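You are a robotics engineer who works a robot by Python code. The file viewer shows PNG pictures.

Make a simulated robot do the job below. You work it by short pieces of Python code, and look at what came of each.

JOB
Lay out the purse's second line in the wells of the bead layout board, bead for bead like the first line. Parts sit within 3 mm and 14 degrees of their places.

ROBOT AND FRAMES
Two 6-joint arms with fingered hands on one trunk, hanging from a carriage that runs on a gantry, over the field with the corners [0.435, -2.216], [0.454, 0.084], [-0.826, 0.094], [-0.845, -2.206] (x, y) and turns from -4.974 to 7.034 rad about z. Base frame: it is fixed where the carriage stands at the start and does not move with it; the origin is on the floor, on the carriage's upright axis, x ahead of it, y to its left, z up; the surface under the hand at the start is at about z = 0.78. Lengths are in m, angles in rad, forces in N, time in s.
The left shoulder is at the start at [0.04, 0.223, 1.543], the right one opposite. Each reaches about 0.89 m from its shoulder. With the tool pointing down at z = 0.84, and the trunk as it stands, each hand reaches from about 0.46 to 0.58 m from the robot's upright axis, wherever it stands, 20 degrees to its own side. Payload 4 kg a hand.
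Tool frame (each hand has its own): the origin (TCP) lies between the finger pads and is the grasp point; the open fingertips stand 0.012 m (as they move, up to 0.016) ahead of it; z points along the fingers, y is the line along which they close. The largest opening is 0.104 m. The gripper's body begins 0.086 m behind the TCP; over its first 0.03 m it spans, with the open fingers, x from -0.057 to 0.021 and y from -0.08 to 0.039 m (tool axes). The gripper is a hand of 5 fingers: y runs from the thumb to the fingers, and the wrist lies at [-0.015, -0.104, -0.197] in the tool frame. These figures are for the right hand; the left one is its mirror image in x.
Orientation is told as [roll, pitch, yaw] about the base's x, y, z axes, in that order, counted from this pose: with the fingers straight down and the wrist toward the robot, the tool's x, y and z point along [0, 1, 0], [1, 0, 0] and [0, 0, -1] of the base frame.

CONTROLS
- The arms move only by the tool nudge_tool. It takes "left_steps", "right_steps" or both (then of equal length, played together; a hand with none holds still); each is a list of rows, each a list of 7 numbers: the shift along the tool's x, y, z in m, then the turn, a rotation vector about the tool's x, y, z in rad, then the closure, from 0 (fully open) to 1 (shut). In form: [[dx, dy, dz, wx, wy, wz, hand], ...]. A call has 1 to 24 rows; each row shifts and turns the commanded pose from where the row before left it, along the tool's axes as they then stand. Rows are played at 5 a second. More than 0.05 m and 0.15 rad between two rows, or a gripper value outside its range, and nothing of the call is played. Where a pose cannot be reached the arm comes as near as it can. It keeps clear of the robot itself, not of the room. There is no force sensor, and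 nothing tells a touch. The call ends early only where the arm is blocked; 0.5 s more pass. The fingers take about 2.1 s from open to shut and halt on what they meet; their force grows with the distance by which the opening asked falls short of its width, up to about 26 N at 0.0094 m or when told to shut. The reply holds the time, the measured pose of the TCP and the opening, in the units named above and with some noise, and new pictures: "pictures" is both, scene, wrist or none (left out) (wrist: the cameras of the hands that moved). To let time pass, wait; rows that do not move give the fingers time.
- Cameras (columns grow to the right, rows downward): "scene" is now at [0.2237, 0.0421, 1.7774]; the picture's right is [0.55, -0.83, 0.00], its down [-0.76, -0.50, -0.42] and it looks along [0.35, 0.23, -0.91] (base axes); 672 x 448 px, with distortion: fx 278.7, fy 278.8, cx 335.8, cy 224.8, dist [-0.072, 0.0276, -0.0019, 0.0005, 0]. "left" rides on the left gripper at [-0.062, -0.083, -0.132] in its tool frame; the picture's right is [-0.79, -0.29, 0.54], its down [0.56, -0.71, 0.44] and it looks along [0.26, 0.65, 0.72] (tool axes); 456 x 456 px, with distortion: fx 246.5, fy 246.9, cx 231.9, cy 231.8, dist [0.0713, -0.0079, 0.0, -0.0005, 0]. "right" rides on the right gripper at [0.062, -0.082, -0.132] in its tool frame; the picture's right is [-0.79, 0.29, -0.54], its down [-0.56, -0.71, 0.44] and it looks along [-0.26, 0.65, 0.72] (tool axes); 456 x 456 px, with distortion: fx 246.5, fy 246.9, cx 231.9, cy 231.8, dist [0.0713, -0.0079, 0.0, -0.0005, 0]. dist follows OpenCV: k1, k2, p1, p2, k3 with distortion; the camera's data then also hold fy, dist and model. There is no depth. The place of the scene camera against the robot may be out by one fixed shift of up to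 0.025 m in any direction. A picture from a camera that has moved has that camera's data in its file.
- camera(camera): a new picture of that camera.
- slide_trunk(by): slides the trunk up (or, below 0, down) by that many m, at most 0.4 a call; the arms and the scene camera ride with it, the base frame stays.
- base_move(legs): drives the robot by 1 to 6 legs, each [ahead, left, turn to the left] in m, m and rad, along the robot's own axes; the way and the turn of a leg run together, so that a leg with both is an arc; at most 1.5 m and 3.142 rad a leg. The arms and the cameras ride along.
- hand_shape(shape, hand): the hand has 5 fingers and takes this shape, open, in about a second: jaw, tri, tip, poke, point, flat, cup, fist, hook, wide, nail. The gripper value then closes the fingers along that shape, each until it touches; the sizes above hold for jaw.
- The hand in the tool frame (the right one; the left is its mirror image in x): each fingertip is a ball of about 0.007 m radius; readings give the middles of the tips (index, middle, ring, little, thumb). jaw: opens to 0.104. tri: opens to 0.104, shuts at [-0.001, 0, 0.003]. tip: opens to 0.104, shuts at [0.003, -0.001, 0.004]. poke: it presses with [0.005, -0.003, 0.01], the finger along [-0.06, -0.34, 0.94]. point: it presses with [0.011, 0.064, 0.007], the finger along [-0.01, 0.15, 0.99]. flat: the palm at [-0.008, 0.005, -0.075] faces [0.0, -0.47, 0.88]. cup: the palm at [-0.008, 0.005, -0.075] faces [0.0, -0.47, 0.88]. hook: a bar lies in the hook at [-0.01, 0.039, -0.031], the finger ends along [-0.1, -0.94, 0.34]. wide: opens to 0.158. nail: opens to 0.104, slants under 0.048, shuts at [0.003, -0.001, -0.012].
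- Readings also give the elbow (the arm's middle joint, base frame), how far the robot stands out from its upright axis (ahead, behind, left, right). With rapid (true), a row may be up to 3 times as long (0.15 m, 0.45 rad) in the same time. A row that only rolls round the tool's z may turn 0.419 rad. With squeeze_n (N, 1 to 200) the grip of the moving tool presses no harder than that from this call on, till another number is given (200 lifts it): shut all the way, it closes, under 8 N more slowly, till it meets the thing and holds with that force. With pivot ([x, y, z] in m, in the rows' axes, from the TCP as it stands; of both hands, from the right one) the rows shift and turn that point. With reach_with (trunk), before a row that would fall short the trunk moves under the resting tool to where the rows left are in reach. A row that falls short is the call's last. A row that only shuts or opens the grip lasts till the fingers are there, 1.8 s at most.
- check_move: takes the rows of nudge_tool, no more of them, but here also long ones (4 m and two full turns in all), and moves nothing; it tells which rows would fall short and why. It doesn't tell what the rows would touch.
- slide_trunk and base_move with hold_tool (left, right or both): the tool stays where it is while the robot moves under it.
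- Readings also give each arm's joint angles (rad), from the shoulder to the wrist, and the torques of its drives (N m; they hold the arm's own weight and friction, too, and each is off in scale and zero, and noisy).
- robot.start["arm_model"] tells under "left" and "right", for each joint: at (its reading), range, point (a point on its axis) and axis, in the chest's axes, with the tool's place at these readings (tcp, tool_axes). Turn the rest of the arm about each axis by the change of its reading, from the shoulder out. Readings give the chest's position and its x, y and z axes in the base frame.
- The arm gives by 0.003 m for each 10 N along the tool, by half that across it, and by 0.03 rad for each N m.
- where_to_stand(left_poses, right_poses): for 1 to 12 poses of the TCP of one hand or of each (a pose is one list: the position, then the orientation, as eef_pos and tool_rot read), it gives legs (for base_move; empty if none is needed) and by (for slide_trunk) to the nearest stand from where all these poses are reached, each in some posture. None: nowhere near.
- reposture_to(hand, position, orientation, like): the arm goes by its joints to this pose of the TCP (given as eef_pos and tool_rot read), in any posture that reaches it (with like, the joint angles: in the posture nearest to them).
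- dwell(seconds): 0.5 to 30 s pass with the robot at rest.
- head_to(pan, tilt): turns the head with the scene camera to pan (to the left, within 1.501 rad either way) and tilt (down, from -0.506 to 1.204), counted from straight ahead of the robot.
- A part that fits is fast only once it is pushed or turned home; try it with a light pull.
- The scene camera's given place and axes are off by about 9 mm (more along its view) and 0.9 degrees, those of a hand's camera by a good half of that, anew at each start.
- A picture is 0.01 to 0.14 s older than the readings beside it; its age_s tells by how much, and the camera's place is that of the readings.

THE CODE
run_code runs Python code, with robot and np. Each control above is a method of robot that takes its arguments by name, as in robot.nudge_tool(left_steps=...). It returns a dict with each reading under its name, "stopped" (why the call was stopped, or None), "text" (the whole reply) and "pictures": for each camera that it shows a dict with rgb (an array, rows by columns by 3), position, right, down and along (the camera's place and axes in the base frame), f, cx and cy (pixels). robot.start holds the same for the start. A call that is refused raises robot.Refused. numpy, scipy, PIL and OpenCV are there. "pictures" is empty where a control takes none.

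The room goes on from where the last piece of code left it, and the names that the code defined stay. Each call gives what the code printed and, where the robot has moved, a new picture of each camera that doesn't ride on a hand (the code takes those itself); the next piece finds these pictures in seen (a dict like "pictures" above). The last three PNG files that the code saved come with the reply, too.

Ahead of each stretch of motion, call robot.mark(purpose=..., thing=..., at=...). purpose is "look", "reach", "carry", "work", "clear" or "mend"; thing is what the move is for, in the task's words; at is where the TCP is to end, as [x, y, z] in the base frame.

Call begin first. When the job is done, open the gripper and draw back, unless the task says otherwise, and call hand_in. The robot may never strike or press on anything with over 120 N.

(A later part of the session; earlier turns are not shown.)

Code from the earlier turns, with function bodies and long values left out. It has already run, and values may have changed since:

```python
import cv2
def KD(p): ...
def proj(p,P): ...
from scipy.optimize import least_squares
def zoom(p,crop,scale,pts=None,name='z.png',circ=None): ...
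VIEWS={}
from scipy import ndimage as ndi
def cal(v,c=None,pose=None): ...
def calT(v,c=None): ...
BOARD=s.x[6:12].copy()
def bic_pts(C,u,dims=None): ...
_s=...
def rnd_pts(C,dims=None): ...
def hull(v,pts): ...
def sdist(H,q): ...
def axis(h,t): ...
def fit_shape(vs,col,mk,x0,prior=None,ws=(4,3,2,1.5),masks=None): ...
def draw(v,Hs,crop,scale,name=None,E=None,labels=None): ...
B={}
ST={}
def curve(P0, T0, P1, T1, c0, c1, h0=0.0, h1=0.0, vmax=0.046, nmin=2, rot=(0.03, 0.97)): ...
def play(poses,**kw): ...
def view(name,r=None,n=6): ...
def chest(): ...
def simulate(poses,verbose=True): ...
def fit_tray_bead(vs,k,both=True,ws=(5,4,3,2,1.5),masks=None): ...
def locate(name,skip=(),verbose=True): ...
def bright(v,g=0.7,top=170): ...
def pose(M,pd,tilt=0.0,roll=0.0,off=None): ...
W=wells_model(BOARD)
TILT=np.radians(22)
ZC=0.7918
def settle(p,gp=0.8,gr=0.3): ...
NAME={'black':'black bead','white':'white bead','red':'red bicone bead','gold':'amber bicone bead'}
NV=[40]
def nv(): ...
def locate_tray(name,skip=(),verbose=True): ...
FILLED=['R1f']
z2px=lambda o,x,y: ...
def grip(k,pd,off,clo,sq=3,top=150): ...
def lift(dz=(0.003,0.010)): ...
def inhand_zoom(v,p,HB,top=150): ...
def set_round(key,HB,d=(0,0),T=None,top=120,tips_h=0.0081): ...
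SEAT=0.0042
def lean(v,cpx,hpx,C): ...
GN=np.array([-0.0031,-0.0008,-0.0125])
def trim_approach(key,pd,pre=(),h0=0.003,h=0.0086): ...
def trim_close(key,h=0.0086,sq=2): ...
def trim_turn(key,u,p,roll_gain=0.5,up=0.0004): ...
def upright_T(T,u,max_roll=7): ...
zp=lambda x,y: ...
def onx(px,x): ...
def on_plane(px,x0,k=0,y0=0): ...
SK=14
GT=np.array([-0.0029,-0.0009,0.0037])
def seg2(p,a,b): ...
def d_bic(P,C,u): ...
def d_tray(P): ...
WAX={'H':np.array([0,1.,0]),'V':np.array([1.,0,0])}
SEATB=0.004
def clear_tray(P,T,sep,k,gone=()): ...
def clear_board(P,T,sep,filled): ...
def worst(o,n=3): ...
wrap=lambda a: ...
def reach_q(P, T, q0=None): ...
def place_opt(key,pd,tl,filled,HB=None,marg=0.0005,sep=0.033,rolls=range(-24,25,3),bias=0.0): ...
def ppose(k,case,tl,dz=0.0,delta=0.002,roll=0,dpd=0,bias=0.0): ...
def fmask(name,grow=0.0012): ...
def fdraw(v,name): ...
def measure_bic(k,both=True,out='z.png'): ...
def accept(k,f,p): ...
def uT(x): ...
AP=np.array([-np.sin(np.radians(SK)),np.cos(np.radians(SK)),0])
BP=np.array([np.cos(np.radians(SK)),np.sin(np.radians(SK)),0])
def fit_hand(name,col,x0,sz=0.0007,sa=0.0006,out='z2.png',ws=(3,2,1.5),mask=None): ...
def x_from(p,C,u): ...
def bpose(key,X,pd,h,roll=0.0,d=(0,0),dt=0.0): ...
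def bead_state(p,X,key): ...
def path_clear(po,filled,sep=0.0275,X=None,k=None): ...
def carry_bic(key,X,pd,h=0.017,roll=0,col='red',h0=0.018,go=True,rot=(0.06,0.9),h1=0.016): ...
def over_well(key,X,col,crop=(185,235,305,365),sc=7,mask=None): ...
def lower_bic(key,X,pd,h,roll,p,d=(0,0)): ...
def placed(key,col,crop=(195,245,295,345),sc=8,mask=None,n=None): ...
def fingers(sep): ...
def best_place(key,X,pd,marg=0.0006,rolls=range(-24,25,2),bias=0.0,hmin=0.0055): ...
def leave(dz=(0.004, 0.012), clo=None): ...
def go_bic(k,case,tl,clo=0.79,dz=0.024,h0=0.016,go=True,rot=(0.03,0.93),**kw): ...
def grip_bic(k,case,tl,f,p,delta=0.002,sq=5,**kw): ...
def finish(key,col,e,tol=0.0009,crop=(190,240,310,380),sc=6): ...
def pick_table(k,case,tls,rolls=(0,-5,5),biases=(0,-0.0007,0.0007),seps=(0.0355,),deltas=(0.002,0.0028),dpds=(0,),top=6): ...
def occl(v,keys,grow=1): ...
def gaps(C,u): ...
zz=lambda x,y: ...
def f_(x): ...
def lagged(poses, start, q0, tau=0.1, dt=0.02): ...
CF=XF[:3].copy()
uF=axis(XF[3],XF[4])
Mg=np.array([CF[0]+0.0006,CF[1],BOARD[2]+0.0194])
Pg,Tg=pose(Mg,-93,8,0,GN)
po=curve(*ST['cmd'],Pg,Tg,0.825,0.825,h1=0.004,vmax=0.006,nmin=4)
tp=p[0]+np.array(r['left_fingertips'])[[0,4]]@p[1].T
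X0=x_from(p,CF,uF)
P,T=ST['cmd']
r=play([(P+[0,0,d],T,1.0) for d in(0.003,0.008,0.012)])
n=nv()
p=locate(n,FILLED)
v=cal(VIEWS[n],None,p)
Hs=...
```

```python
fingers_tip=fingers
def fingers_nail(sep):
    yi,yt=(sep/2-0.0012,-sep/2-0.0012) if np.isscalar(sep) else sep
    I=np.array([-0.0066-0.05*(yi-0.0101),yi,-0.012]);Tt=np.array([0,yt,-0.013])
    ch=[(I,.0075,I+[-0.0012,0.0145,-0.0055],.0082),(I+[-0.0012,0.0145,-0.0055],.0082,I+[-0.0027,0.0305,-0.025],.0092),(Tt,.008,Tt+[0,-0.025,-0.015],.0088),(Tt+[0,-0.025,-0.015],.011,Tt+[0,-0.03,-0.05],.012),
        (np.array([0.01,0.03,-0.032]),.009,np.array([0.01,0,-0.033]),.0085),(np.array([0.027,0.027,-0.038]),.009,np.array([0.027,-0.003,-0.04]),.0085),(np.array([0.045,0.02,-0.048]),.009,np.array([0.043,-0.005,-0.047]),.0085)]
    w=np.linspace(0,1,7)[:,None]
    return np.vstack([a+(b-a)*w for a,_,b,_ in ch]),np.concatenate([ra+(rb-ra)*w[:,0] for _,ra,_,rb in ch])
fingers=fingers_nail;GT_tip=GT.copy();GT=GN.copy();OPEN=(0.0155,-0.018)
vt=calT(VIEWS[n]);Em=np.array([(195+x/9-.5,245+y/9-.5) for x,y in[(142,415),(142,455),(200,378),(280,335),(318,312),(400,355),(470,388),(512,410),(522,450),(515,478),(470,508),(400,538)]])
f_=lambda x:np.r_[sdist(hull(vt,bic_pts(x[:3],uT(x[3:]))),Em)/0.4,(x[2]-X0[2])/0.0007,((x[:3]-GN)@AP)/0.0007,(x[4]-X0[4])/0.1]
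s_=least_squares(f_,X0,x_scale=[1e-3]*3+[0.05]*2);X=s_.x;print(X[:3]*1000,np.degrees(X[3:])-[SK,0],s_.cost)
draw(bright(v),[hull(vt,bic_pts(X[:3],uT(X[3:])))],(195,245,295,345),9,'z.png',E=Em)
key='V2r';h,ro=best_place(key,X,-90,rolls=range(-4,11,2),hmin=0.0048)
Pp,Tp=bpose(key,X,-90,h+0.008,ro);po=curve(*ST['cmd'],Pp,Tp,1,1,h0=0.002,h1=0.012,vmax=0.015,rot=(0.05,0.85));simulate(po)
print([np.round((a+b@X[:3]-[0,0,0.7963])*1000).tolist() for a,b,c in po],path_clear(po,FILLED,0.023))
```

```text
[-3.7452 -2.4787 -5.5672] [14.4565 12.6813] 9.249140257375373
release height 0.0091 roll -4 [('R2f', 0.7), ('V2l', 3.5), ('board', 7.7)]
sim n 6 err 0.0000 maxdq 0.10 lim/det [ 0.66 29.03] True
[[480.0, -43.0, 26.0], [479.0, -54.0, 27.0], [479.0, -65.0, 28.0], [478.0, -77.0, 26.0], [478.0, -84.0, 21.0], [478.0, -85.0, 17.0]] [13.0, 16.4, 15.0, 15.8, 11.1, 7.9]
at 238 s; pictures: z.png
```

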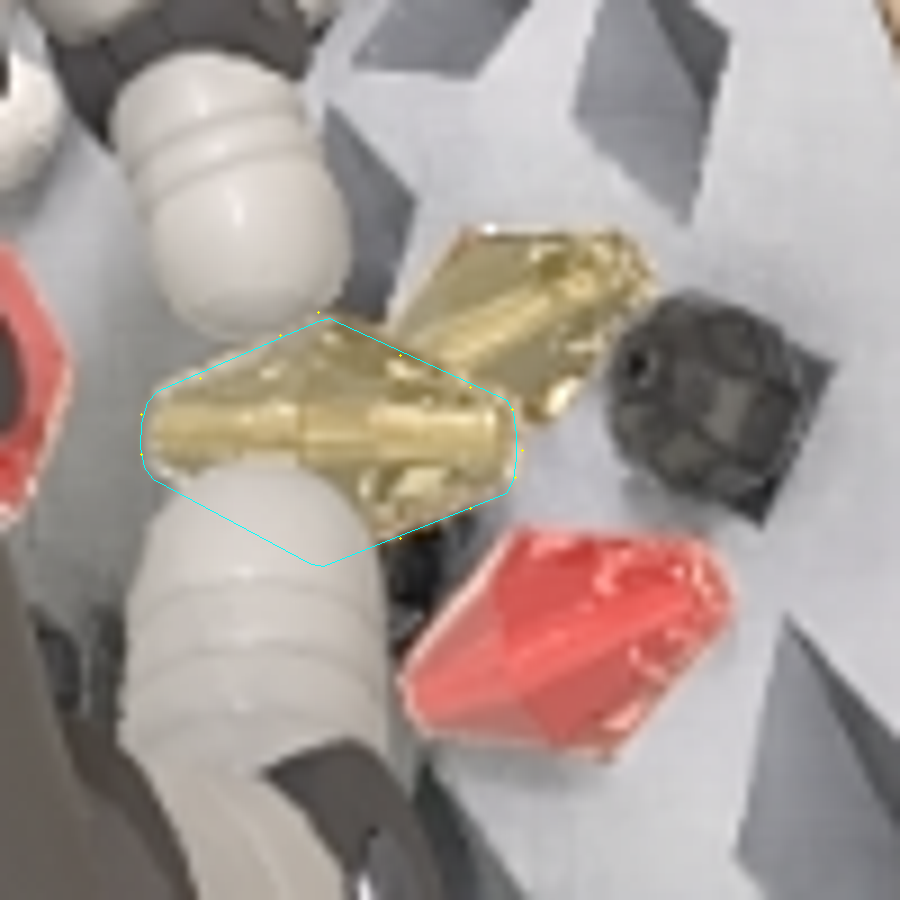

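```python
h,ro=best_place(key,X,-93,rolls=range(-10,3,2),hmin=0.0048)
Pp,Tp=bpose(key,X,-93,h+0.007,ro);po=curve(*ST['cmd'],Pp,Tp,1,1,h0=0.002,h1=0.013,vmax=0.015,rot=(0.05,0.85));assert simulate(po)
robot.mark(purpose='carry',thing='amber bicone bead to its well in the second line',at=[float(t) for t in Pp-[0,0,0.007]])
play(po)
fmask_tip=fmask
v,p,X1=over_well(key,X,'gold')
```

```text
release height 0.0078 roll -6 [('R2f', 0.8), ('V2l', 1.4), ('board', 6.3)]
sim n 6 err 0.0000 maxdq 0.08 lim/det [ 0.68 29.03] True
t 239.2 stop None pos [ 0.4813 -0.0877  0.8044] yaw -65.3 err mm [ 0.2 -1.4 -0.3] mrad [-2.  4. -1.] w 0.0091
v130 wells 3 true-read mm/mrad [ 0.2 -0.1  1.1 -0.1 -0.   0.2] res 0.33
v130 in hand mm [-4.4 -2.5 -5.7] along pinch -1.3 along bead -1.7 below tips 6.8 skew 13.8 tilt 15.6 rms 0.4 24
bead-well mm [-0.1 -1.8 15.9] yaw -2.1 tilt 2.6
true-cmd [ 0.4 -1.5  0.8] [-0.0064, 0.0097, -0.0123] [0.0, -0.0124, -0.0126]
at 239 s; pictures: scene, z2.png, z.png
```

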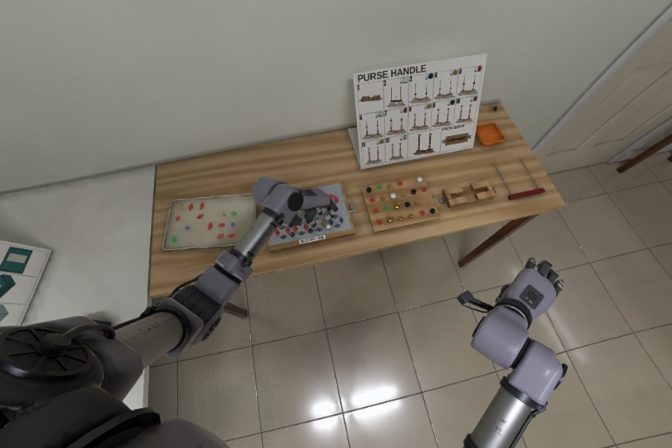

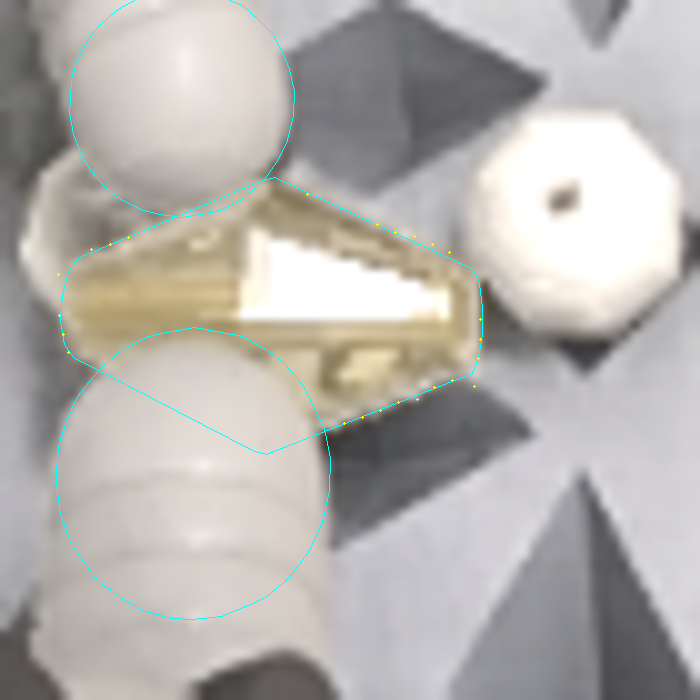

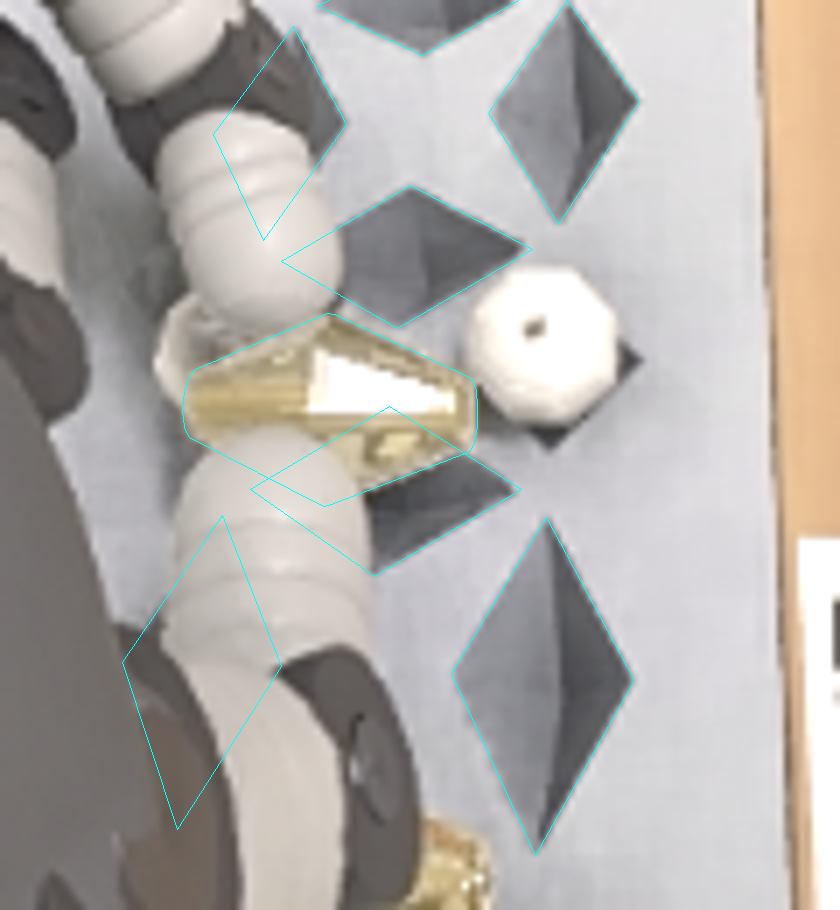

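```python
z10=lambda x,y:(205+x/10-.5,262+y/10-.5)
lean(v,z10(575,223),z10(562,198),W['R2n']+[0,0,SEAT])
vt=calT(VIEWS['v%d'%NV[0]]);d=X1[:3]-vt['position'];X1[:3]+=d/d[2]*0.0006
X=np.r_[X1[:3],(X[3:]+X1[3:])/2];print(X[:3]*1000);h,ro=best_place(key,X,-93,rolls=range(-8,-3,2),hmin=0.0048)
p,e=lower_bic(key,X,-93,h,ro,p)
if np.linalg.norm(e)<0.0025: v,p,x=finish(key,'gold',e,crop=(180,235,300,375))
```

```text
hole leans 11.6 toward 127 centre off mm [-0.  -0.1  0. ]
[-4.1106 -2.1509 -5.1101]
release height 0.0081 roll -6 [('R2f', 0.7), ('V2l', 1.4), ('board', 6.9)]
clear [5.1, 2.4, 0.9]
t 240.0 stop None pos [ 0.4817 -0.0857  0.7985] yaw -65.9 err mm [0.4 0.1 0.2] mrad [ 2. -5. -2.] w 0.0094
v131 wells 3 true-read mm/mrad [-0.6  0.9  0.1 -0.1 -0.   0.2] res 0.2
bead-well mm [-0.2  1.   8.3] yaw -3.1 tilt 0.3
t 240.4 stop None pos [ 0.4817 -0.0857  0.7972] yaw -65.8 err mm [ 0.2  1.1 -0.8] mrad [ 4. -6. -1.] w 0.0095
t 241.7 stop None pos [ 0.4813 -0.0859  0.7971] yaw -65.8 err mm [-0.2  1.  -0.9] mrad [ 4. -5. -1.] w 0.0184
[-0.0068, 0.0148, -0.0124] [-0.0004, -0.0177, -0.0143]
v132 wells 3 true-read mm/mrad [-0.1  0.2  0.3 -0.1 -0.   0.1] res 0.18
v132 V2r off mm [0.1 0.2 0.1] yaw 1.7 tilt 4.3 rms 0.49 39
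at 242 s; pictures: scene, z.png
```

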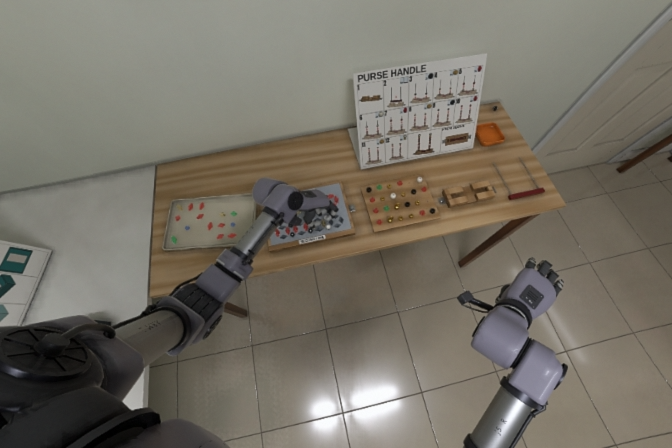

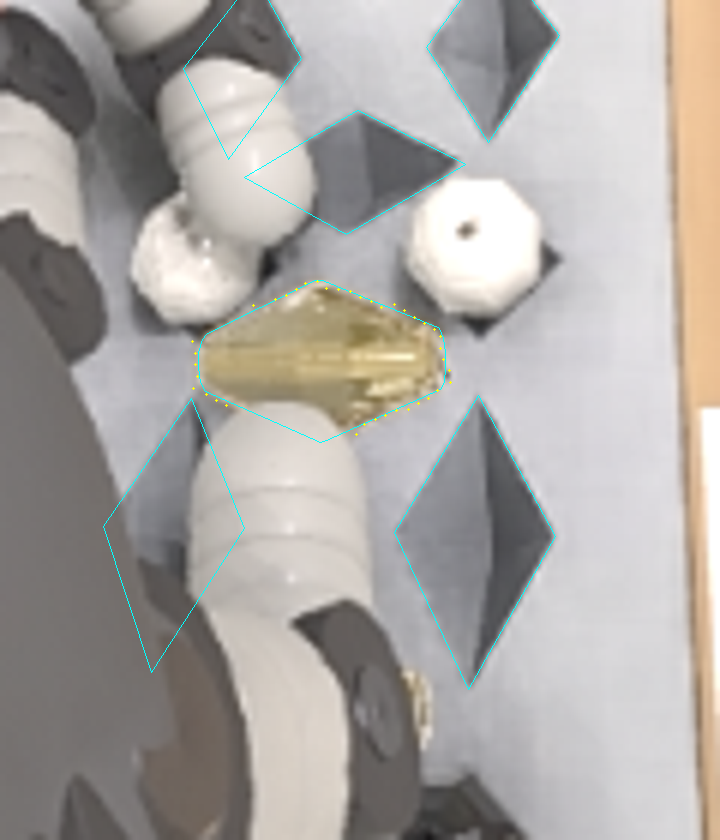

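```python
settle(p,0.5);Rb,tb,qnow=chest()
def use(shape):
    global fingers,GT,OPEN
    fingers,GT,OPEN=(fingers_nail,GN.copy(),(0.0155,-0.018)) if shape=='nail' else (fingers_tip,GT_tip.copy(),(0.0165,-0.021))
use('nail')
opts={'b11':[('A',12),('B',-8)],'b12':[('B',-6)],'b14':[('B',-6),('A',12)],'b15':[('A',14)],'b9':[('A',14)],'b2':[('B',-8)],'b3':[('B',-8)],'b8':[('A',8)],'b10':[('B',-4)],'b1':[('A',4),('A',12)]}
for k,os_ in opts.items():
    for case,tl in os_:
        out=[]
        for de in (0.003,0.006):
            P,T,pd=ppose(k,case,tl,delta=de);o=clear_tray(P,T,0.035,k);o.pop('floor');out.append([(a,float(b)) for a,b in worst(o,3)])
        print(k,case,tl,round(pd),[round(float(x),2) for x in reach_q(P+[0,0,0.022],T)],out)
for de in (0.003,0.0065):
    for sk,tl in((13,8),(2,-14)):
        Xs=np.r_[GN+[0,0,de],np.radians(SK+sk),np.radians(tl)];print(de,sk,tl)
        best_place('V3l',Xs,-90,rolls=range(0,28,3),bias=0.0008,hmin=0.0048);best_place('H1f',Xs,0,rolls=range(-12,15,3),hmin=0.0048)
        FILLED.append('H1f');best_place('H1n',Xs,0,rolls=range(-15,9,3),hmin=0.0048);FILLED.pop()
use('tip');print('tip')
for sk,tl in((13,8),(2,-14)):
        Xs=np.r_[GT+[0,0,0.002],np.radians(SK+sk),np.radians(tl)];print(sk,tl)
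        best_place('H1f',Xs,0,rolls=range(-12,18,3),hmin=0.0048)
        FILLED.append('H1f');best_place('H1n',Xs,0,rolls=range(-15,9,3),hmin=0.0048);FILLED.pop()
use('nail')
```

```text
b11 A 12 -117 [0.0, 0.71, 15.62] [[('b12', -2.0), ('b14', 14.2), ('b9', 15.4)], [('b12', 0.1), ('b14', 15.0), ('b9', 17.2)]]
b11 B -8 63 [0.0, 0.44, 29.39] [[('b12', -1.0), ('b9', 13.7), ('b14', 15.3)], [('b12', 1.4), ('b9', 15.0), ('b14', 16.6)]]
b12 B -6 -7 [0.0, 0.58, 15.49] [[('b10', -5.3), ('b14', -2.8), ('b11', 9.2)], [('b10', -2.9), ('b14', -0.2), ('b11', 12.2)]]
b14 B -6 12 [0.0, 0.57, 19.58] [[('rim', -4.1), ('b12', 2.7), ('b11', 7.9)], [('rim', -1.4), ('b12', 4.6), ('b11', 9.4)]]
b14 A 12 -168 [0.0, 0.45, 24.24] [[('rim', -6.6), ('b11', 1.8), ('b12', 6.0)], [('rim', -3.8), ('b11', 3.9), ('b12', 7.8)]]
b15 A 14 14 [0.0, 0.56, 32.39] [[('rim', -4.5), ('sp3', 2.6), ('b12', 6.2)], [('rim', -2.1), ('sp3', 3.6), ('b12', 8.1)]]
b9 A 14 46 [0.0, 0.44, 33.05] [[('b11', 4.4), ('b2', 6.8), ('b3', 11.3)], [('b11', 6.8), ('b2', 8.3), ('b3', 11.5)]]
b2 B -8 54 [0.0, 0.75, 26.67] [[('b1', 0.1), ('b3', 2.6), ('rim', 6.3)], [('b1', 1.4), ('b3', 4.8), ('rim', 8.0)]]
b3 B -8 56 [0.0, 0.66, 29.61] [[('b2', -6.4), ('rim', 6.9), ('b9', 11.1)], [('b2', -4.8), ('rim', 8.6), ('b9', 14.0)]]
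b8 A 8 88 [0.0, 0.37, 21.77] [[('rim', -5.9), ('b2', 11.4), ('b1', 18.6)], [('rim', -3.3), ('b2', 12.8), ('b1', 19.0)]]
b10 B -4 -32 [0.0, 0.66, 12.41] [[('b12', 0.7), ('b11', 13.4), ('sp0', 15.4)], [('b12', 2.7), ('b11', 14.7), ('sp0', 16.4)]]
b1 A 4 -55 [0.0, 0.73, 6.39] [[('rim', -3.7), ('b8', 8.1), ('b2', 11.3)], [('rim', -1.2), ('b8', 9.2), ('b2', 11.8)]]
b1 A 12 -55 [0.0, 0.6, 3.71] [[('rim', -2.9), ('b8', 7.2), ('b2', 10.7)], [('rim', -0.5), ('b8', 8.3), ('b2', 10.9)]]
0.003 13 8
release height 0.0098 roll 12 [('board', 0.8), ('V2r', 1.2), ('R2n', 2.8)]
release height 0.0121 roll 0 [('V1r', 0.6), ('FH1n', 1.2), ('board', 6.5)]
release height 0.0093 roll -15 [('V1l', 0.6), ('board', 1.0), ('H1f', 4.8)]
0.003 2 -14
release height 0.0106 roll 15 [('V2r', 0.7), ('board', 1.3), ('R2n', 4.6)]
release height 0.0126 roll -3 [('FH1n', 0.7), ('V1r', 1.0), ('V1l', 5.3)]
release height 0.0086 roll -9 [('H1f', 0.8), ('board', 0.8), ('V1l', 2.8)]
0.0065 13 8
release height 0.0063 roll 12 [('board', 0.7), ('V2r', 1.3), ('R2n', 3.0)]
release height 0.0083 roll 0 [('V1r', 0.7), ('FH1n', 1.2), ('board', 6.2)]
release height 0.0063 roll -15 [('V1l', 0.7), ('board', 1.3), ('H1f', 5.8)]
0.0065 2 -14
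release height 0.0068 roll 15 [('board', 0.8), ('V2r', 1.0), ('R2n', 3.6)]
release height 0.0096 roll -3 [('V1r', 0.7), ('FH1n', 1.1), ('V1l', 6.3)]
release height 0.0050 roll -9 [('board', 0.6), ('H1f', 0.8), ('V1r', 2.5)]
tip
13 8
release height 0.0103 roll 12 [('board', 0.7), ('V1r', 0.9), ('FH1n', 3.8)]
release height 0.0106 roll -12 [('V1l', 0.7), ('board', 1.9), ('H1f', 4.6)]
2 -14
release height 0.0088 roll 9 [('V1r', 0.6), ('board', 0.8), ('FH1n', 1.5)]
release height 0.0081 roll -3 [('H1f', 0.6), ('board', 0.8), ('V1l', 1.8)]
at 242 s; pictures: none, as the robot has not moved
```

```python
def fmask(name,grow=0.0012):
    raw=VIEWS[name];vt=calT(raw);tp=np.array(raw['rd']['left_fingertips'])[[0,4]];m=np.zeros((456,456),np.uint8)
    nail=tp[0,2]<-0.004;S_,r=(fingers_nail if nail else fingers_tip)((tp[0,1],tp[1,1]))
    for i in range(0,len(S_),7):
        pts=np.vstack([S_[j]+_s*(r[j]+grow) for j in(i,i+6)]);cv2.fillConvexPoly(m,np.round(hull(vt,pts)*16).astype(np.int32),1,shift=4)
    poly=[[0,150],[150,168],[200,200],[195,250],[200,300],[222,335],[246,335],[252,375],[225,392],[215,400],[150,410],[140,456],[0,456]] if nail else [[0,150],[150,168],[200,208],[195,250],[200,290],[222,315],[236,318],[250,330],[251,352],[225,360],[215,368],[165,385],[150,456],[0,456]]
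    cv2.fillPoly(m,[np.array(poly)],1)
    return m.astype(bool)
m=fmask('v126');a=np.asarray(bright(VIEWS['v126'])['rgb']).copy();a[m&~ndi.binary_erosion(m)]=[0,255,0]
zoom({'rgb':a},(130,160,290,420),4,name='z.png')
def pick_table(k,case,tls,rolls=(0,-4,4,-8,8),biases=(0,),seps=(0.0355,),deltas=(0.0056,),dpds=(0,),top=5):
    rows=[]
    for tl in tls:
      for ro in rolls:
        for bi in biases:
          for de in deltas:
            for dp in dpds:
              for s_ in seps:
                P,T,pd=ppose(k,case,tl,delta=de,roll=ro,bias=bi,dpd=dp);o=clear_tray(P,T,s_,k);rows.append((round(float(min(o.values()))*1000,1),tl,ro,bi,de,dp,[(a,float(b)) for a,b in worst(o)]))
    for r_ in sorted(rows,key=lambda r:-r[0])[:top]: print(r_)
pick_table('b11','A',(12,16),dpds=(0,-4))
kw=dict(roll=-6,delta=0.0056)
po=go_bic('b11','A',14,clo=0.79,dz=0.020,h0=0.024,go=False,**kw)
```

```text
(3.0, 16, -4, 0, 0.0056, -4, [('floor', 3.0), ('b12', 3.5), ('b9', 13.4)])
(2.9, 12, -4, 0, 0.0056, -4, [('b12', 2.9), ('floor', 3.2), ('b9', 12.6)])
(2.1, 16, 0, 0, 0.0056, -4, [('b12', 2.1), ('floor', 4.3), ('b14', 12.2)])
(1.9, 12, -8, 0, 0.0056, 0, [('floor', 1.9), ('b12', 3.3), ('sp2', 12.9)])
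(1.9, 12, -8, 0, 0.0056, -4, [('floor', 1.9), ('b12', 4.6), ('b9', 11.1)])
sim n 13 err 0.0000 maxdq 0.37 lim/det [ 0.6  14.57] True
pd -117 clear [3.2, 9.8, 14.8, 21.8, 24.9, 27.1, 25.2, 28.9, 29.1, 19.1, 16.7, 13.3, 14.5]
at 242 s; pictures: z.png
```

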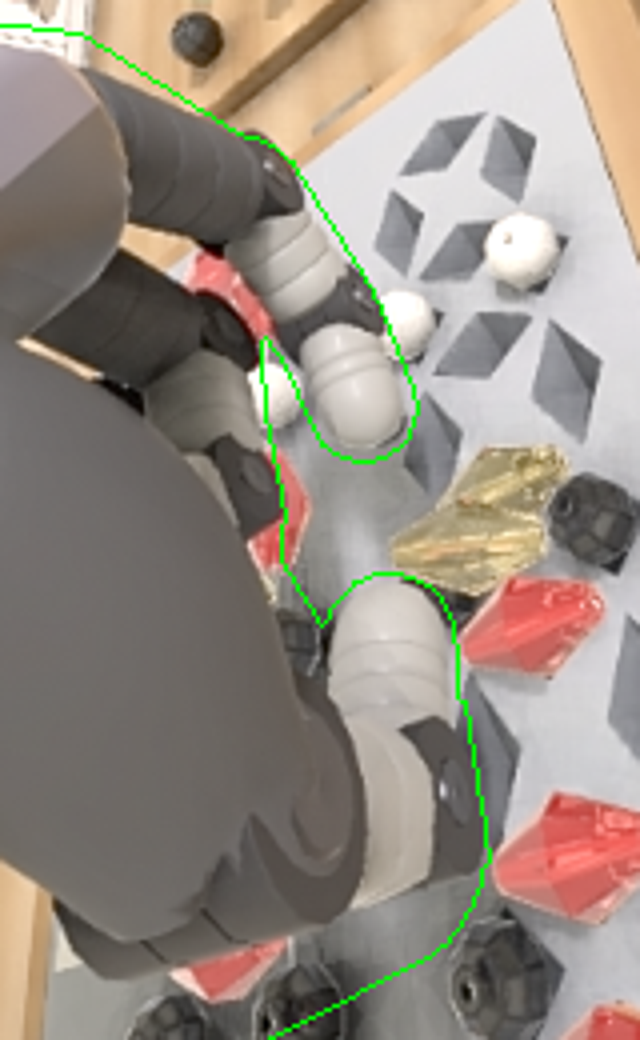

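```python
def measure_bic(k,both=False,out='z.png'):
    n=nv();view(n,n=8);m=fmask(n);b=B[k];p=locate_tray(n,skip=(k,));v=cal(VIEWS[n],None,p);VIEWS[n]['pose']=p
    fs=fit_tray_bead([v],k,both=both,ws=(4,3,2,2),masks=[m]);f=fs[0]
    print(n,k,'shift mm',((f[0][:2]-b['xy'])*1000).round(1),[(round(np.degrees(f[0][-1])%360),round(f[1],2),f[2]) for f in fs],'map h',round(np.degrees(b['h'])%360),'true-cmd',((p[0]-ST['cmd'][0])*1000).round(1))
    Hs=[hull(v,bic_pts(np.r_[f[0][:2],ZC],axis(f[0][2],TILT)))]+fdraw(v,n)
    draw(bright(v),Hs,(190,235,310,355),7,out,E=f[3][0]);return v,p,f
kw=dict(roll=-4,delta=0.0056,dpd=-3)
r=go_bic('b11','A',15,clo=0.79,dz=0.019,h0=0.024,**kw);print(r['left_fingertips'][0],r['left_fingertips'][4])
v,p,f=measure_bic('b11')
```

```text
sim n 13 err 0.0000 maxdq 0.37 lim/det [ 0.64 14.99] True
pd -120 clear [3.2, 9.8, 14.8, 21.8, 24.6, 26.6, 24.9, 28.7, 27.9, 18.7, 16.4, 12.9, 14.2]
t 244.8 stop None pos [0.5606 0.2658 0.8053] yaw -106.7 err mm [ 1.2 -0.2  0.4] mrad [ 1.  0. -2.] w 0.0217
[-0.0074, 0.0171, -0.0118] [0.0004, -0.019, -0.013]
v133 landmarks ['b14'] true-read [-0.7  0.4 -0.4  0.1 -0.1 -0.1] res 0.12
v133 b11 shift mm [-0.1  0. ] [(334, 0.31, 50)] map h 333 true-cmd [0.5 0.2 0. ]
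at 245 s; pictures: scene, z.png
```

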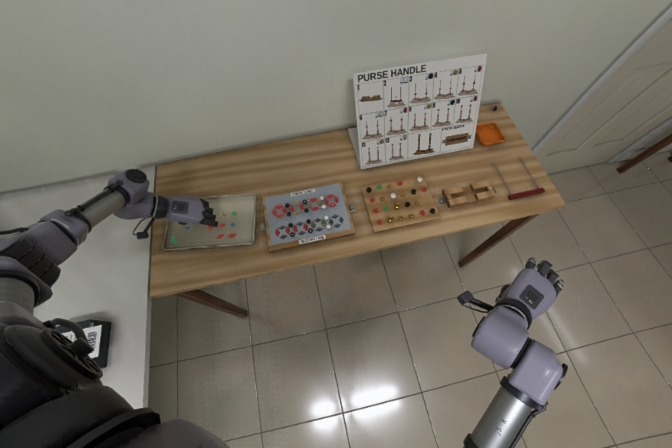

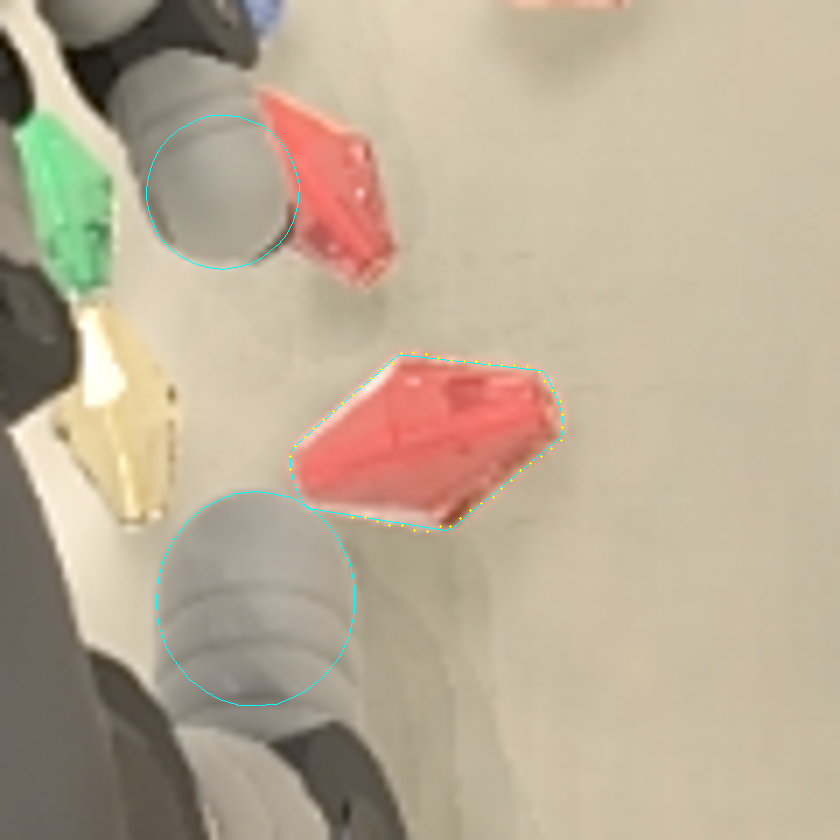

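```python
def fit_hand(name,col,x0,sz=0.0007,sa=0.0006,out='z2.png',ws=(3,2,1.5),mask=None):
    vt=calT(VIEWS[name]);m=fmask(name,0.0007);x0=np.array(x0,float)
    if mask is not None: m=m|mask
    pr=lambda x:np.array([(x[2]-x0[2])/sz,((x[:3]-x0[:3])@AP)/sa,((x[:3]-x0[:3])@BP)/0.003,(x[3]-x0[3])/0.15,(x[4]-x0[4])/0.05])
    f=fit_shape([vt],col,lambda x:bic_pts(x[:3],uT(x[3:])),x0,prior=pr,ws=ws,masks=[m]);x=f[0]
    print(name,'in hand mm',(x[:3]*1000).round(1),'along pinch %.1f along bead %.1f below tips %.1f'%((x[:3]-GT)@AP*1000,(x[:3]-GT)@BP*1000,(x[2]-GT[2])*1000),'skew %.1f tilt %.1f'%(np.degrees(x[3])-SK,np.degrees(x[4])),'rms',round(f[1],2),f[2])
    if out: draw(bright(VIEWS[name]),[hull(vt,bic_pts(x[:3],uT(x[3:])))]+fdraw(vt,name),(197,257,267,327),10,out,E=f[3][0])
    return x
X=grip_bic('b11','A',15,f,p,sq=3,**kw)
```

```text
[('b12', 2.4), ('floor', 3.0), ('sp2', 14.3)]
t 247.0 stop None pos [0.5599 0.2658 0.7862] yaw -105.7 err mm [ 0.7 -0.3  0.2] mrad [-1.  1. -4.] w 0.0104
[-0.007, 0.0102, -0.0115] [0.0004, -0.0155, -0.0133] [3.28, 17.81, -0.03, 0.84, 0.12, -0.13, 0.12]
v134 landmarks ['b14'] true-read [-0.3  0.6 -0.7  0.1 -0.2 -0.1] res 0.07
if unmoved [-3.3 -0.3 -7.3] [-1.5  7.2]
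v134 in hand mm [-2.9 -1.7 -7.4] along pinch -1.0 along bead 0.0 below tips 5.1 skew 0.6 tilt 9.9 rms 0.4 34
at 247 s; pictures: scene, z2.png
```

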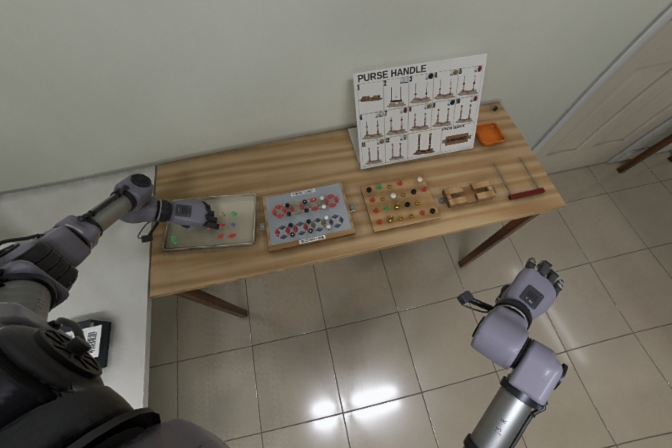

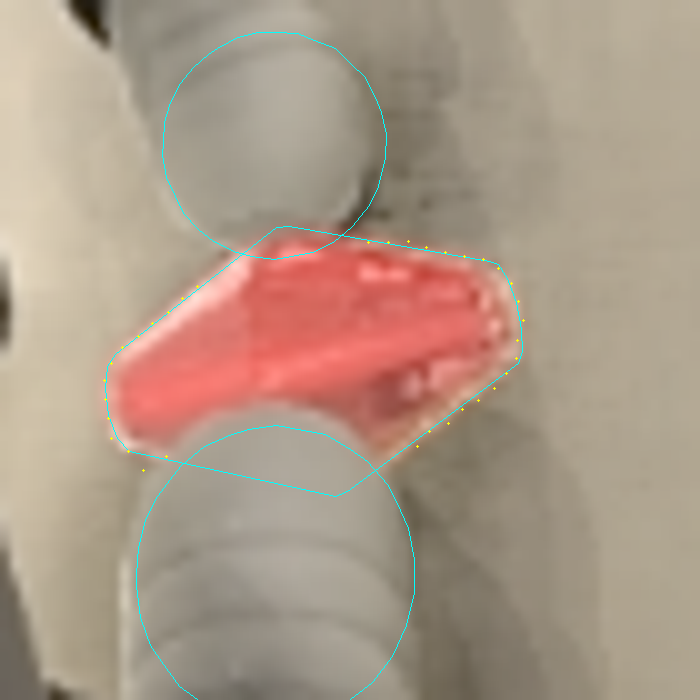

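```python
def carry_bic(key,X,pd,h=0.017,roll=0,col='red',h0=0.030,go=True,rot=(0.06,0.88),h1=0.034,vmax=0.044):
    pre=lift((0.003,0.010));Pp,Tp=bpose(key,X,pd,h,roll)
    po=pre+curve(pre[-1][0],pre[-1][1],Pp,Tp,1,1,h0=h0,h1=h1,rot=rot,vmax=vmax);ok=simulate(po)
    print('bead heights',[int(round(((a+b@X[:3])[2]-0.7963)*1000)) for a,b,c in po],'clear',path_clear(po,FILLED))
    if not go: return po
    assert ok
    robot.mark(purpose='carry',thing=NAME[col]+' to its well in the second line',at=[float(t) for t in Pp-[0,0,h-0.007]])
    return play(po)
key='V3l';h,ro=best_place(key,X,-90,rolls=range(4,25,2),bias=0.0008,hmin=0.0048)
carry_bic(key,X,-90,h=h+0.010,roll=ro)
v,p,X1=over_well(key,X,'red',crop=(175,230,295,360))
```

```text
release height 0.0081 roll 14 [('board', 0.6), ('V2r', 0.9), ('R2n', 5.8)]
sim n 15 err 0.0000 maxdq 0.39 lim/det [ 0.52 12.16] True
bead heights [-1, 6, 13, 22, 30, 36, 40, 43, 45, 46, 45, 41, 35, 26, 18] clear [6.1, 11.2, 15.7, 17.5, 23.3, 31.1, 35.9, 38.1, 31.1, 31.8, 27.9, 24.8, 20.5, 15.6, 9.7]
t 250.4 stop None pos [ 0.4785 -0.1084  0.8053] yaw -75.2 err mm [-1.3 -0.3 -1.2] mrad [-5.  2. -3.] w 0.0096
v135 wells 2 true-read mm/mrad [ 0.5  0.1  0.6 -0.   0.   0.1] res 0.22
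v135 in hand mm [-4.  -3.5 -7.2] along pinch -2.4 along bead -1.5 below tips 5.3 skew 6.0 tilt 9.0 rms 0.5 29
bead-well mm [-2.4  1.2 17.9] yaw -5.2 tilt -2.1
true-cmd [-0.9 -0.2 -0.5] [-0.0072, 0.0083, -0.0117] [0.0004, -0.0155, -0.0133]
at 250 s; pictures: scene, z2.png, z.png
```

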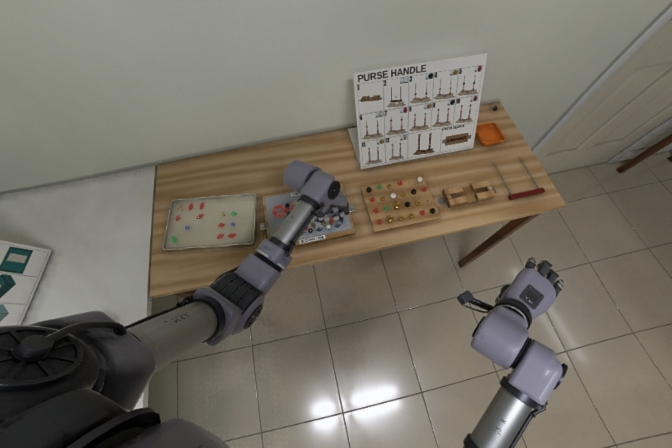

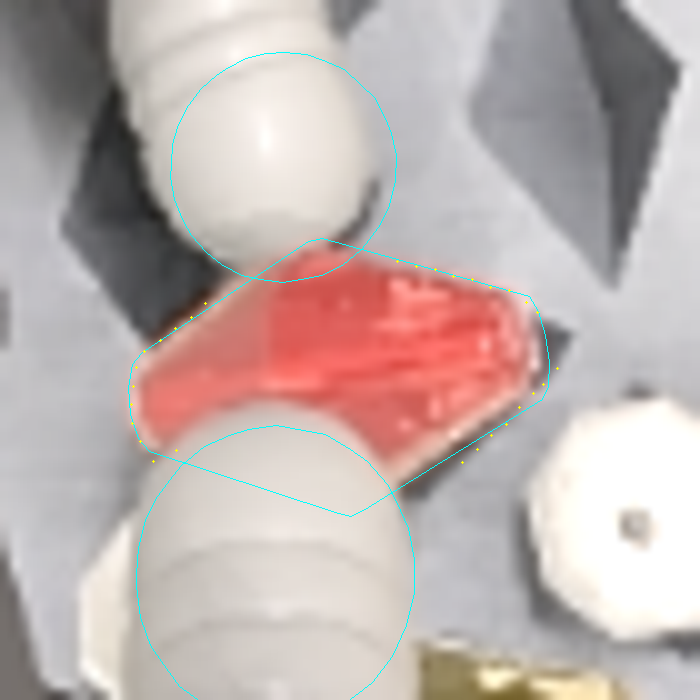

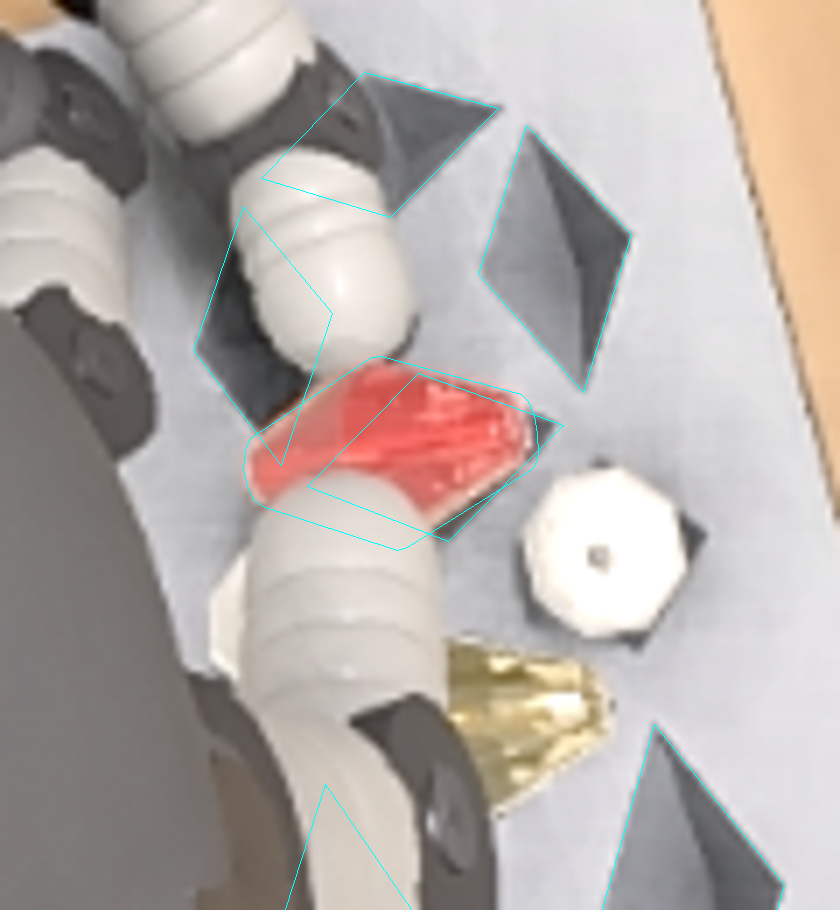

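```python
n='v%d'%NV[0]
X2=fit_hand(n,'red',np.r_[GN-AP*0.0011+[0,0,0.007],X1[3:]],sz=0.002,sa=0.0003,out='z2.png');bead_state(p,X2,key)
X=np.r_[X2[:3],0.3*X[3:]+0.7*X2[3:]];h,ro=best_place(key,X,-90,rolls=range(10,19,2),bias=0.0008,hmin=0.0048,marg=0.0009)
```

```text
v135 in hand mm [-2.8 -2.  -4.8] along pinch -1.2 along bead -0.0 below tips 7.7 skew 6.1 tilt 9.9 rms 0.5 27
bead-well mm [-1.3  0.7 15.1] yaw -5.4 tilt -1.3
release height 0.0056 roll 12 [('V2r', 0.9), ('board', 1.0), ('R2n', 5.1)]
at 250 s; pictures: z2.png
```

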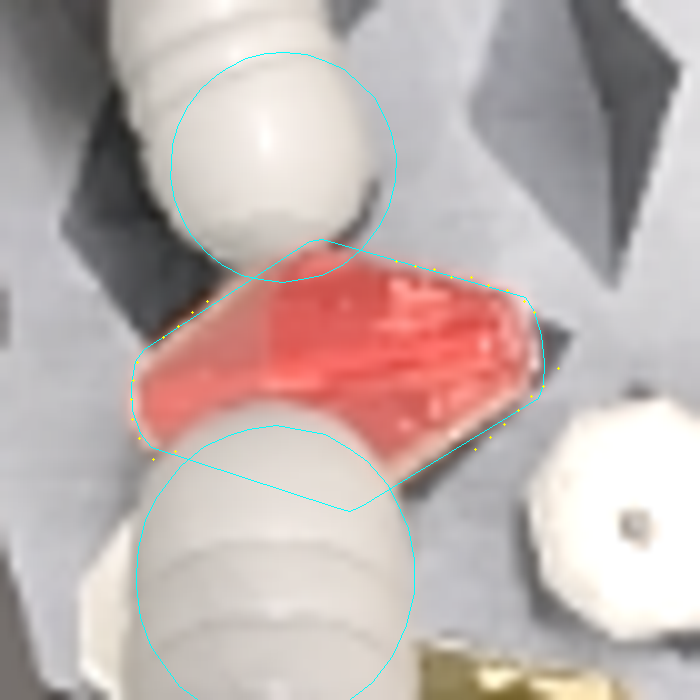

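```python
p,e=lower_bic(key,X,-90,0.0062,12,p,d=(0,-0.0005))
if np.linalg.norm(e)<0.0025: v,p,x=finish(key,'red',e,crop=(180,235,300,375))
```

```text
clear [7.3, 4.3, 2.3]
t 251.5 stop None pos [ 0.4813 -0.1101  0.7973] yaw -71.4 err mm [ 0.9 -0.7  0.2] mrad [-2.  0. -2.] w 0.0086
v136 wells 2 true-read mm/mrad [-0.4  1.1 -0.4 -0.  -0.   0.2] res 0.3
bead-well mm [ 0.5 -0.1  6. ] yaw -0.1 tilt -0.0
t 252.7 stop None pos [ 0.4807 -0.1094  0.7965] yaw -71.4 err mm [ 0.2 -0.  -0.6] mrad [-1.  1. -2.] w 0.0193
[-0.0078, 0.016, -0.0131] [0.0, -0.0184, -0.013]
v137 wells 2 true-read mm/mrad [ 0.4  0.2  0.4 -0.   0.   0.2] res 0.31
v137 V3l off mm [-0.1  0.1  0.1] yaw -2.4 tilt 1.4 rms 0.37 41
at 253 s; pictures: scene, z.png
```

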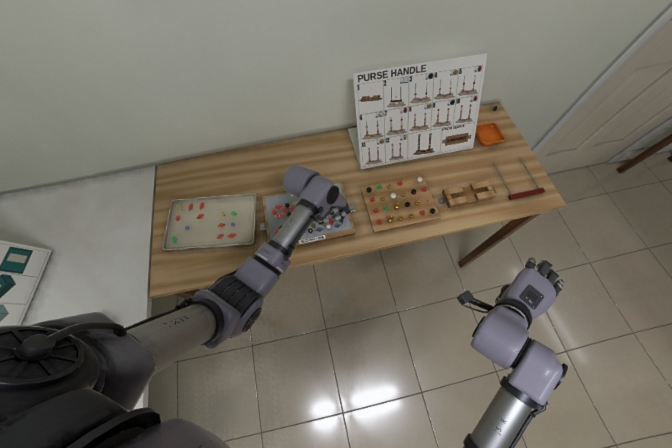

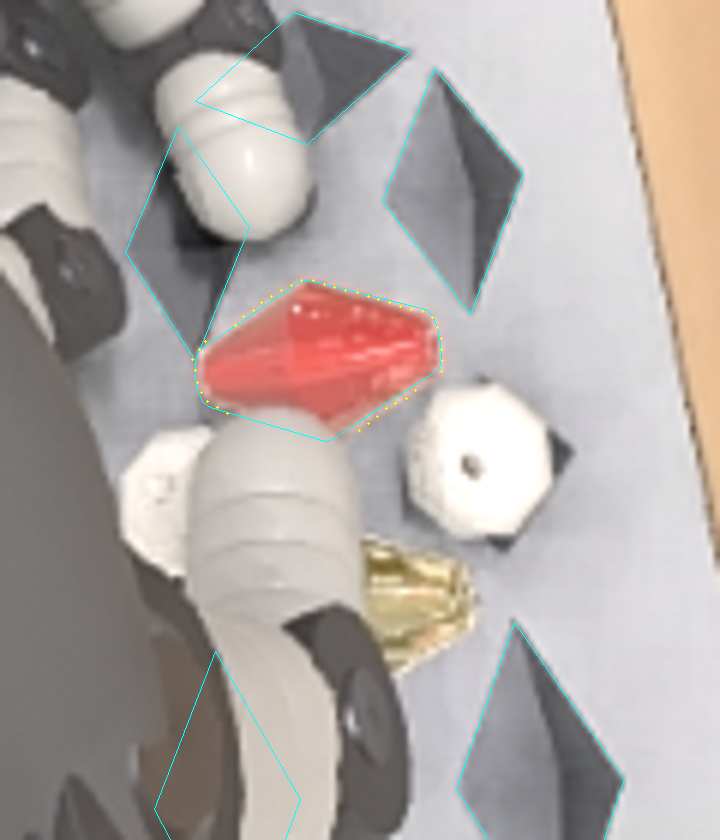

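```python
z6=lambda x,y:(180+x/6-.5,235+y/6-.5)
lean(v,z6(480,460),z6(472,465),W['R2n']+[0,0,SEAT]);Cc=W['R2f']+[0,0,SEAT];lean(v,proj(v,Cc)[0],z6(165,487),Cc)
settle(p,0.5)
pick_table('b10','B',(-6,-10),deltas=(0.0063,),dpds=(0,))
for tl in(-4,-9): po=go_bic('b10','B',tl,clo=0.79,dz=0.019,h0=0.024,go=False,delta=0.0063)
```

```text
hole leans 10.9 toward 146 centre off mm [-0.1 -0.1 -0. ]
hole leans 13.1 toward -124 centre off mm [0. 0. 0.]
(4.2, -10, 0, 0, 0.0063, 0, [('b12', 4.2), ('floor', 4.9), ('sp0', 17.1)])
(3.8, -6, 4, 0, 0.0063, 0, [('floor', 3.8), ('b12', 4.9), ('sp0', 16.5)])
(3.7, -10, 4, 0, 0.0063, 0, [('floor', 3.7), ('b12', 5.6), ('rim', 15.7)])
(3.3, -6, 0, 0, 0.0063, 0, [('b12', 3.3), ('floor', 5.0), ('sp0', 16.8)])
(2.7, -10, -4, 0, 0.0063, 0, [('b12', 2.7), ('floor', 4.4), ('sp0', 17.5)])
sim n 13 err 0.0000 maxdq 0.21 lim/det [ 0.52 12.6 ] True
pd -32 clear [4.3, 11.9, 14.4, 16.9, 23.5, 18.5, 15.4, 12.2, 27.7, 29.4, 18.1, 18.3, 15.3]
sim n 13 err 0.0000 maxdq 0.19 lim/det [ 0.52 11.64] True
pd -32 clear [4.3, 11.9, 14.4, 16.9, 23.4, 18.4, 15.4, 12.2, 27.5, 29.3, 18.0, 18.4, 15.2]
at 253 s; pictures: none, as the robot has not moved
```

```python
def go_bic(k,case,tl,clo=0.79,dz=0.019,h0=0.030,h1=0.022,go=True,rot=(0.03,0.93),vmax=0.046,**kw):
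    pre=leave();Ph,Th,pd=ppose(k,case,tl,dz=dz,**kw)
    po=pre+curve(pre[-1][0],pre[-1][1],Ph,Th,ST['c'],clo,h0=h0,h1=h1,rot=rot,vmax=vmax);po=[(a,b,clo if i>=3 else ST['c']) for i,(a,b,c) in enumerate(po)];ok=simulate(po)
    print('pd %.0f'%pd,'clear',path_clear(po,FILLED,0.036))
    if not go: return po
    assert ok
    robot.mark(purpose='reach',thing=NAME[B[k]['col']]+' in the tray',at=[float(t) for t in Ph-[0,0,dz]])
    return play(po)
kw=dict(roll=1,delta=0.0063)
r=go_bic('b10','B',-9,**kw);print(r['left_fingertips'][0],r['left_fingertips'][4])
v,p,f=measure_bic('b10',both=True)
```

```text
sim n 13 err 0.0000 maxdq 0.19 lim/det [ 0.52 11.8 ] True
pd -32 clear [4.3, 11.9, 15.7, 20.9, 28.7, 26.2, 24.6, 22.3, 36.7, 37.1, 25.2, 22.1, 15.0]
t 255.9 stop None pos [0.5882 0.2293 0.8037] yaw -17.6 err mm [-0.6  0.5 -0.5] mrad [-3. -3.  7.] w 0.0214
[-0.0077, 0.0178, -0.0115] [-0.0001, -0.0186, -0.0131]
v138 landmarks ['b12'] true-read [ 0.5  0.8  0.2  0.   0.  -0.1] res 0.09
v138 b10 shift mm [-0.4 -0. ] [(242, 0.64, 43), (87, 0.65, 39), (87, 0.65, 38)] map h 238 true-cmd [-0.1  1.3 -0.3]
at 256 s; pictures: scene, z.png
```

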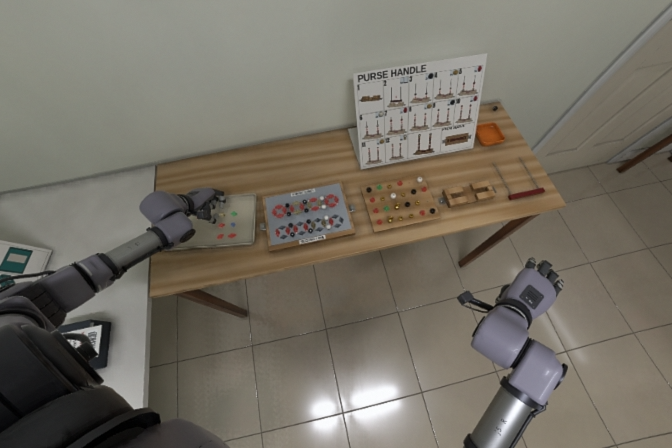

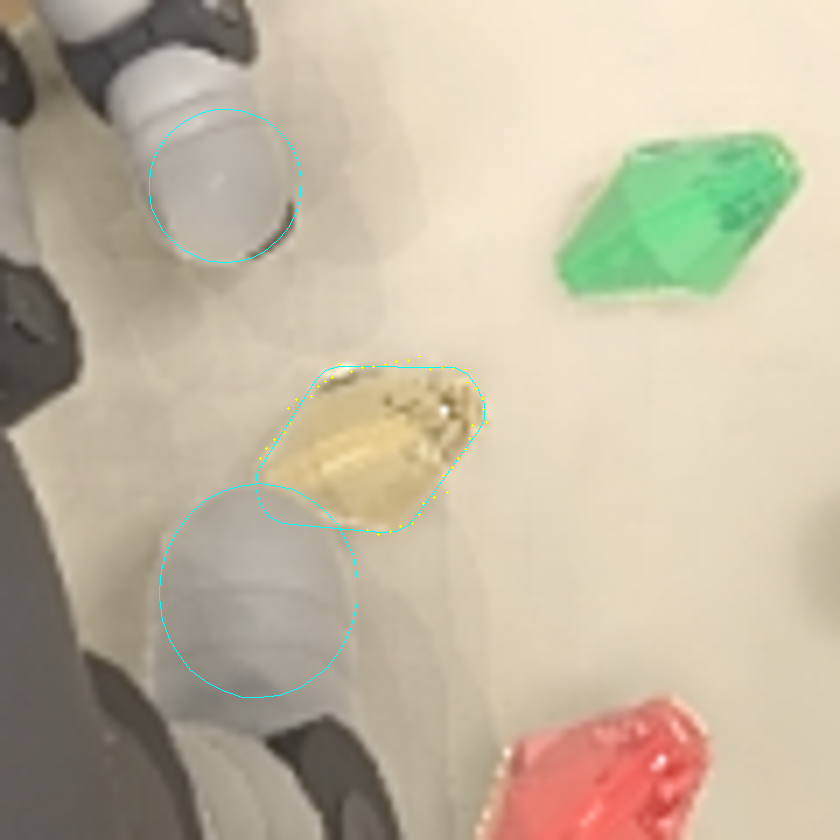

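```python
def multi(k,names,hs):
    vs=[cal(VIEWS[a],None,VIEWS[a]['pose']) for a in names];ms=[fmask(a) for a in names];out=[]
    for h_ in hs:
        ff=fit_shape(vs,B[k]['col'],lambda x:bic_pts(np.r_[x[:2],ZC],axis(x[2],TILT)),[*B[k]['xy'],np.radians(h_)],ws=(4,3,2,2),masks=ms);print(h_,ff[0][:2],round(np.degrees(ff[0][2])),round(ff[1],2),ff[2]);out.append(ff)
    return out
o_=multi('b10',['v107','v117','v133','v138'],(240,87,60))
if o_[0][2]>max(o_[1][2],o_[2][2])+15 and o_[0][1]<min(o_[1][1],o_[2][1]):
    f[0][2]=(o_[0][0][2]+f[0][2])/2
    X=grip_bic('b10','B',-9,f,p,sq=3,**kw)
```

```text
240 [0.5874 0.2269] 240 0.59 183
87 [0.5877 0.2275] 79 0.83 153
60 [0.5877 0.2275] 80 0.84 152
[('b12', 2.9), ('floor', 4.6), ('sp0', 17.7)]
t 258.1 stop None pos [0.5886 0.2282 0.7857] yaw -15.5 err mm [ 0.4 -0.6  0.6] mrad [-3. -3. -6.] w 0.0099
[-0.0075, 0.01, -0.012] [-0.0006, -0.0136, -0.0123] [2.22, 14.23, 0.11, 3.01, -0.88, 0.51, 0.12]
no landmarks
if unmoved [-2.6 -1.2 -5.7] [  0.  -12.9]
v139 in hand mm [-2.3 -1.6 -5.5] along pinch -1.0 along bead 0.6 below tips 7.0 skew 6.8 tilt -13.0 rms 0.49 31
at 258 s; pictures: scene, z2.png
```

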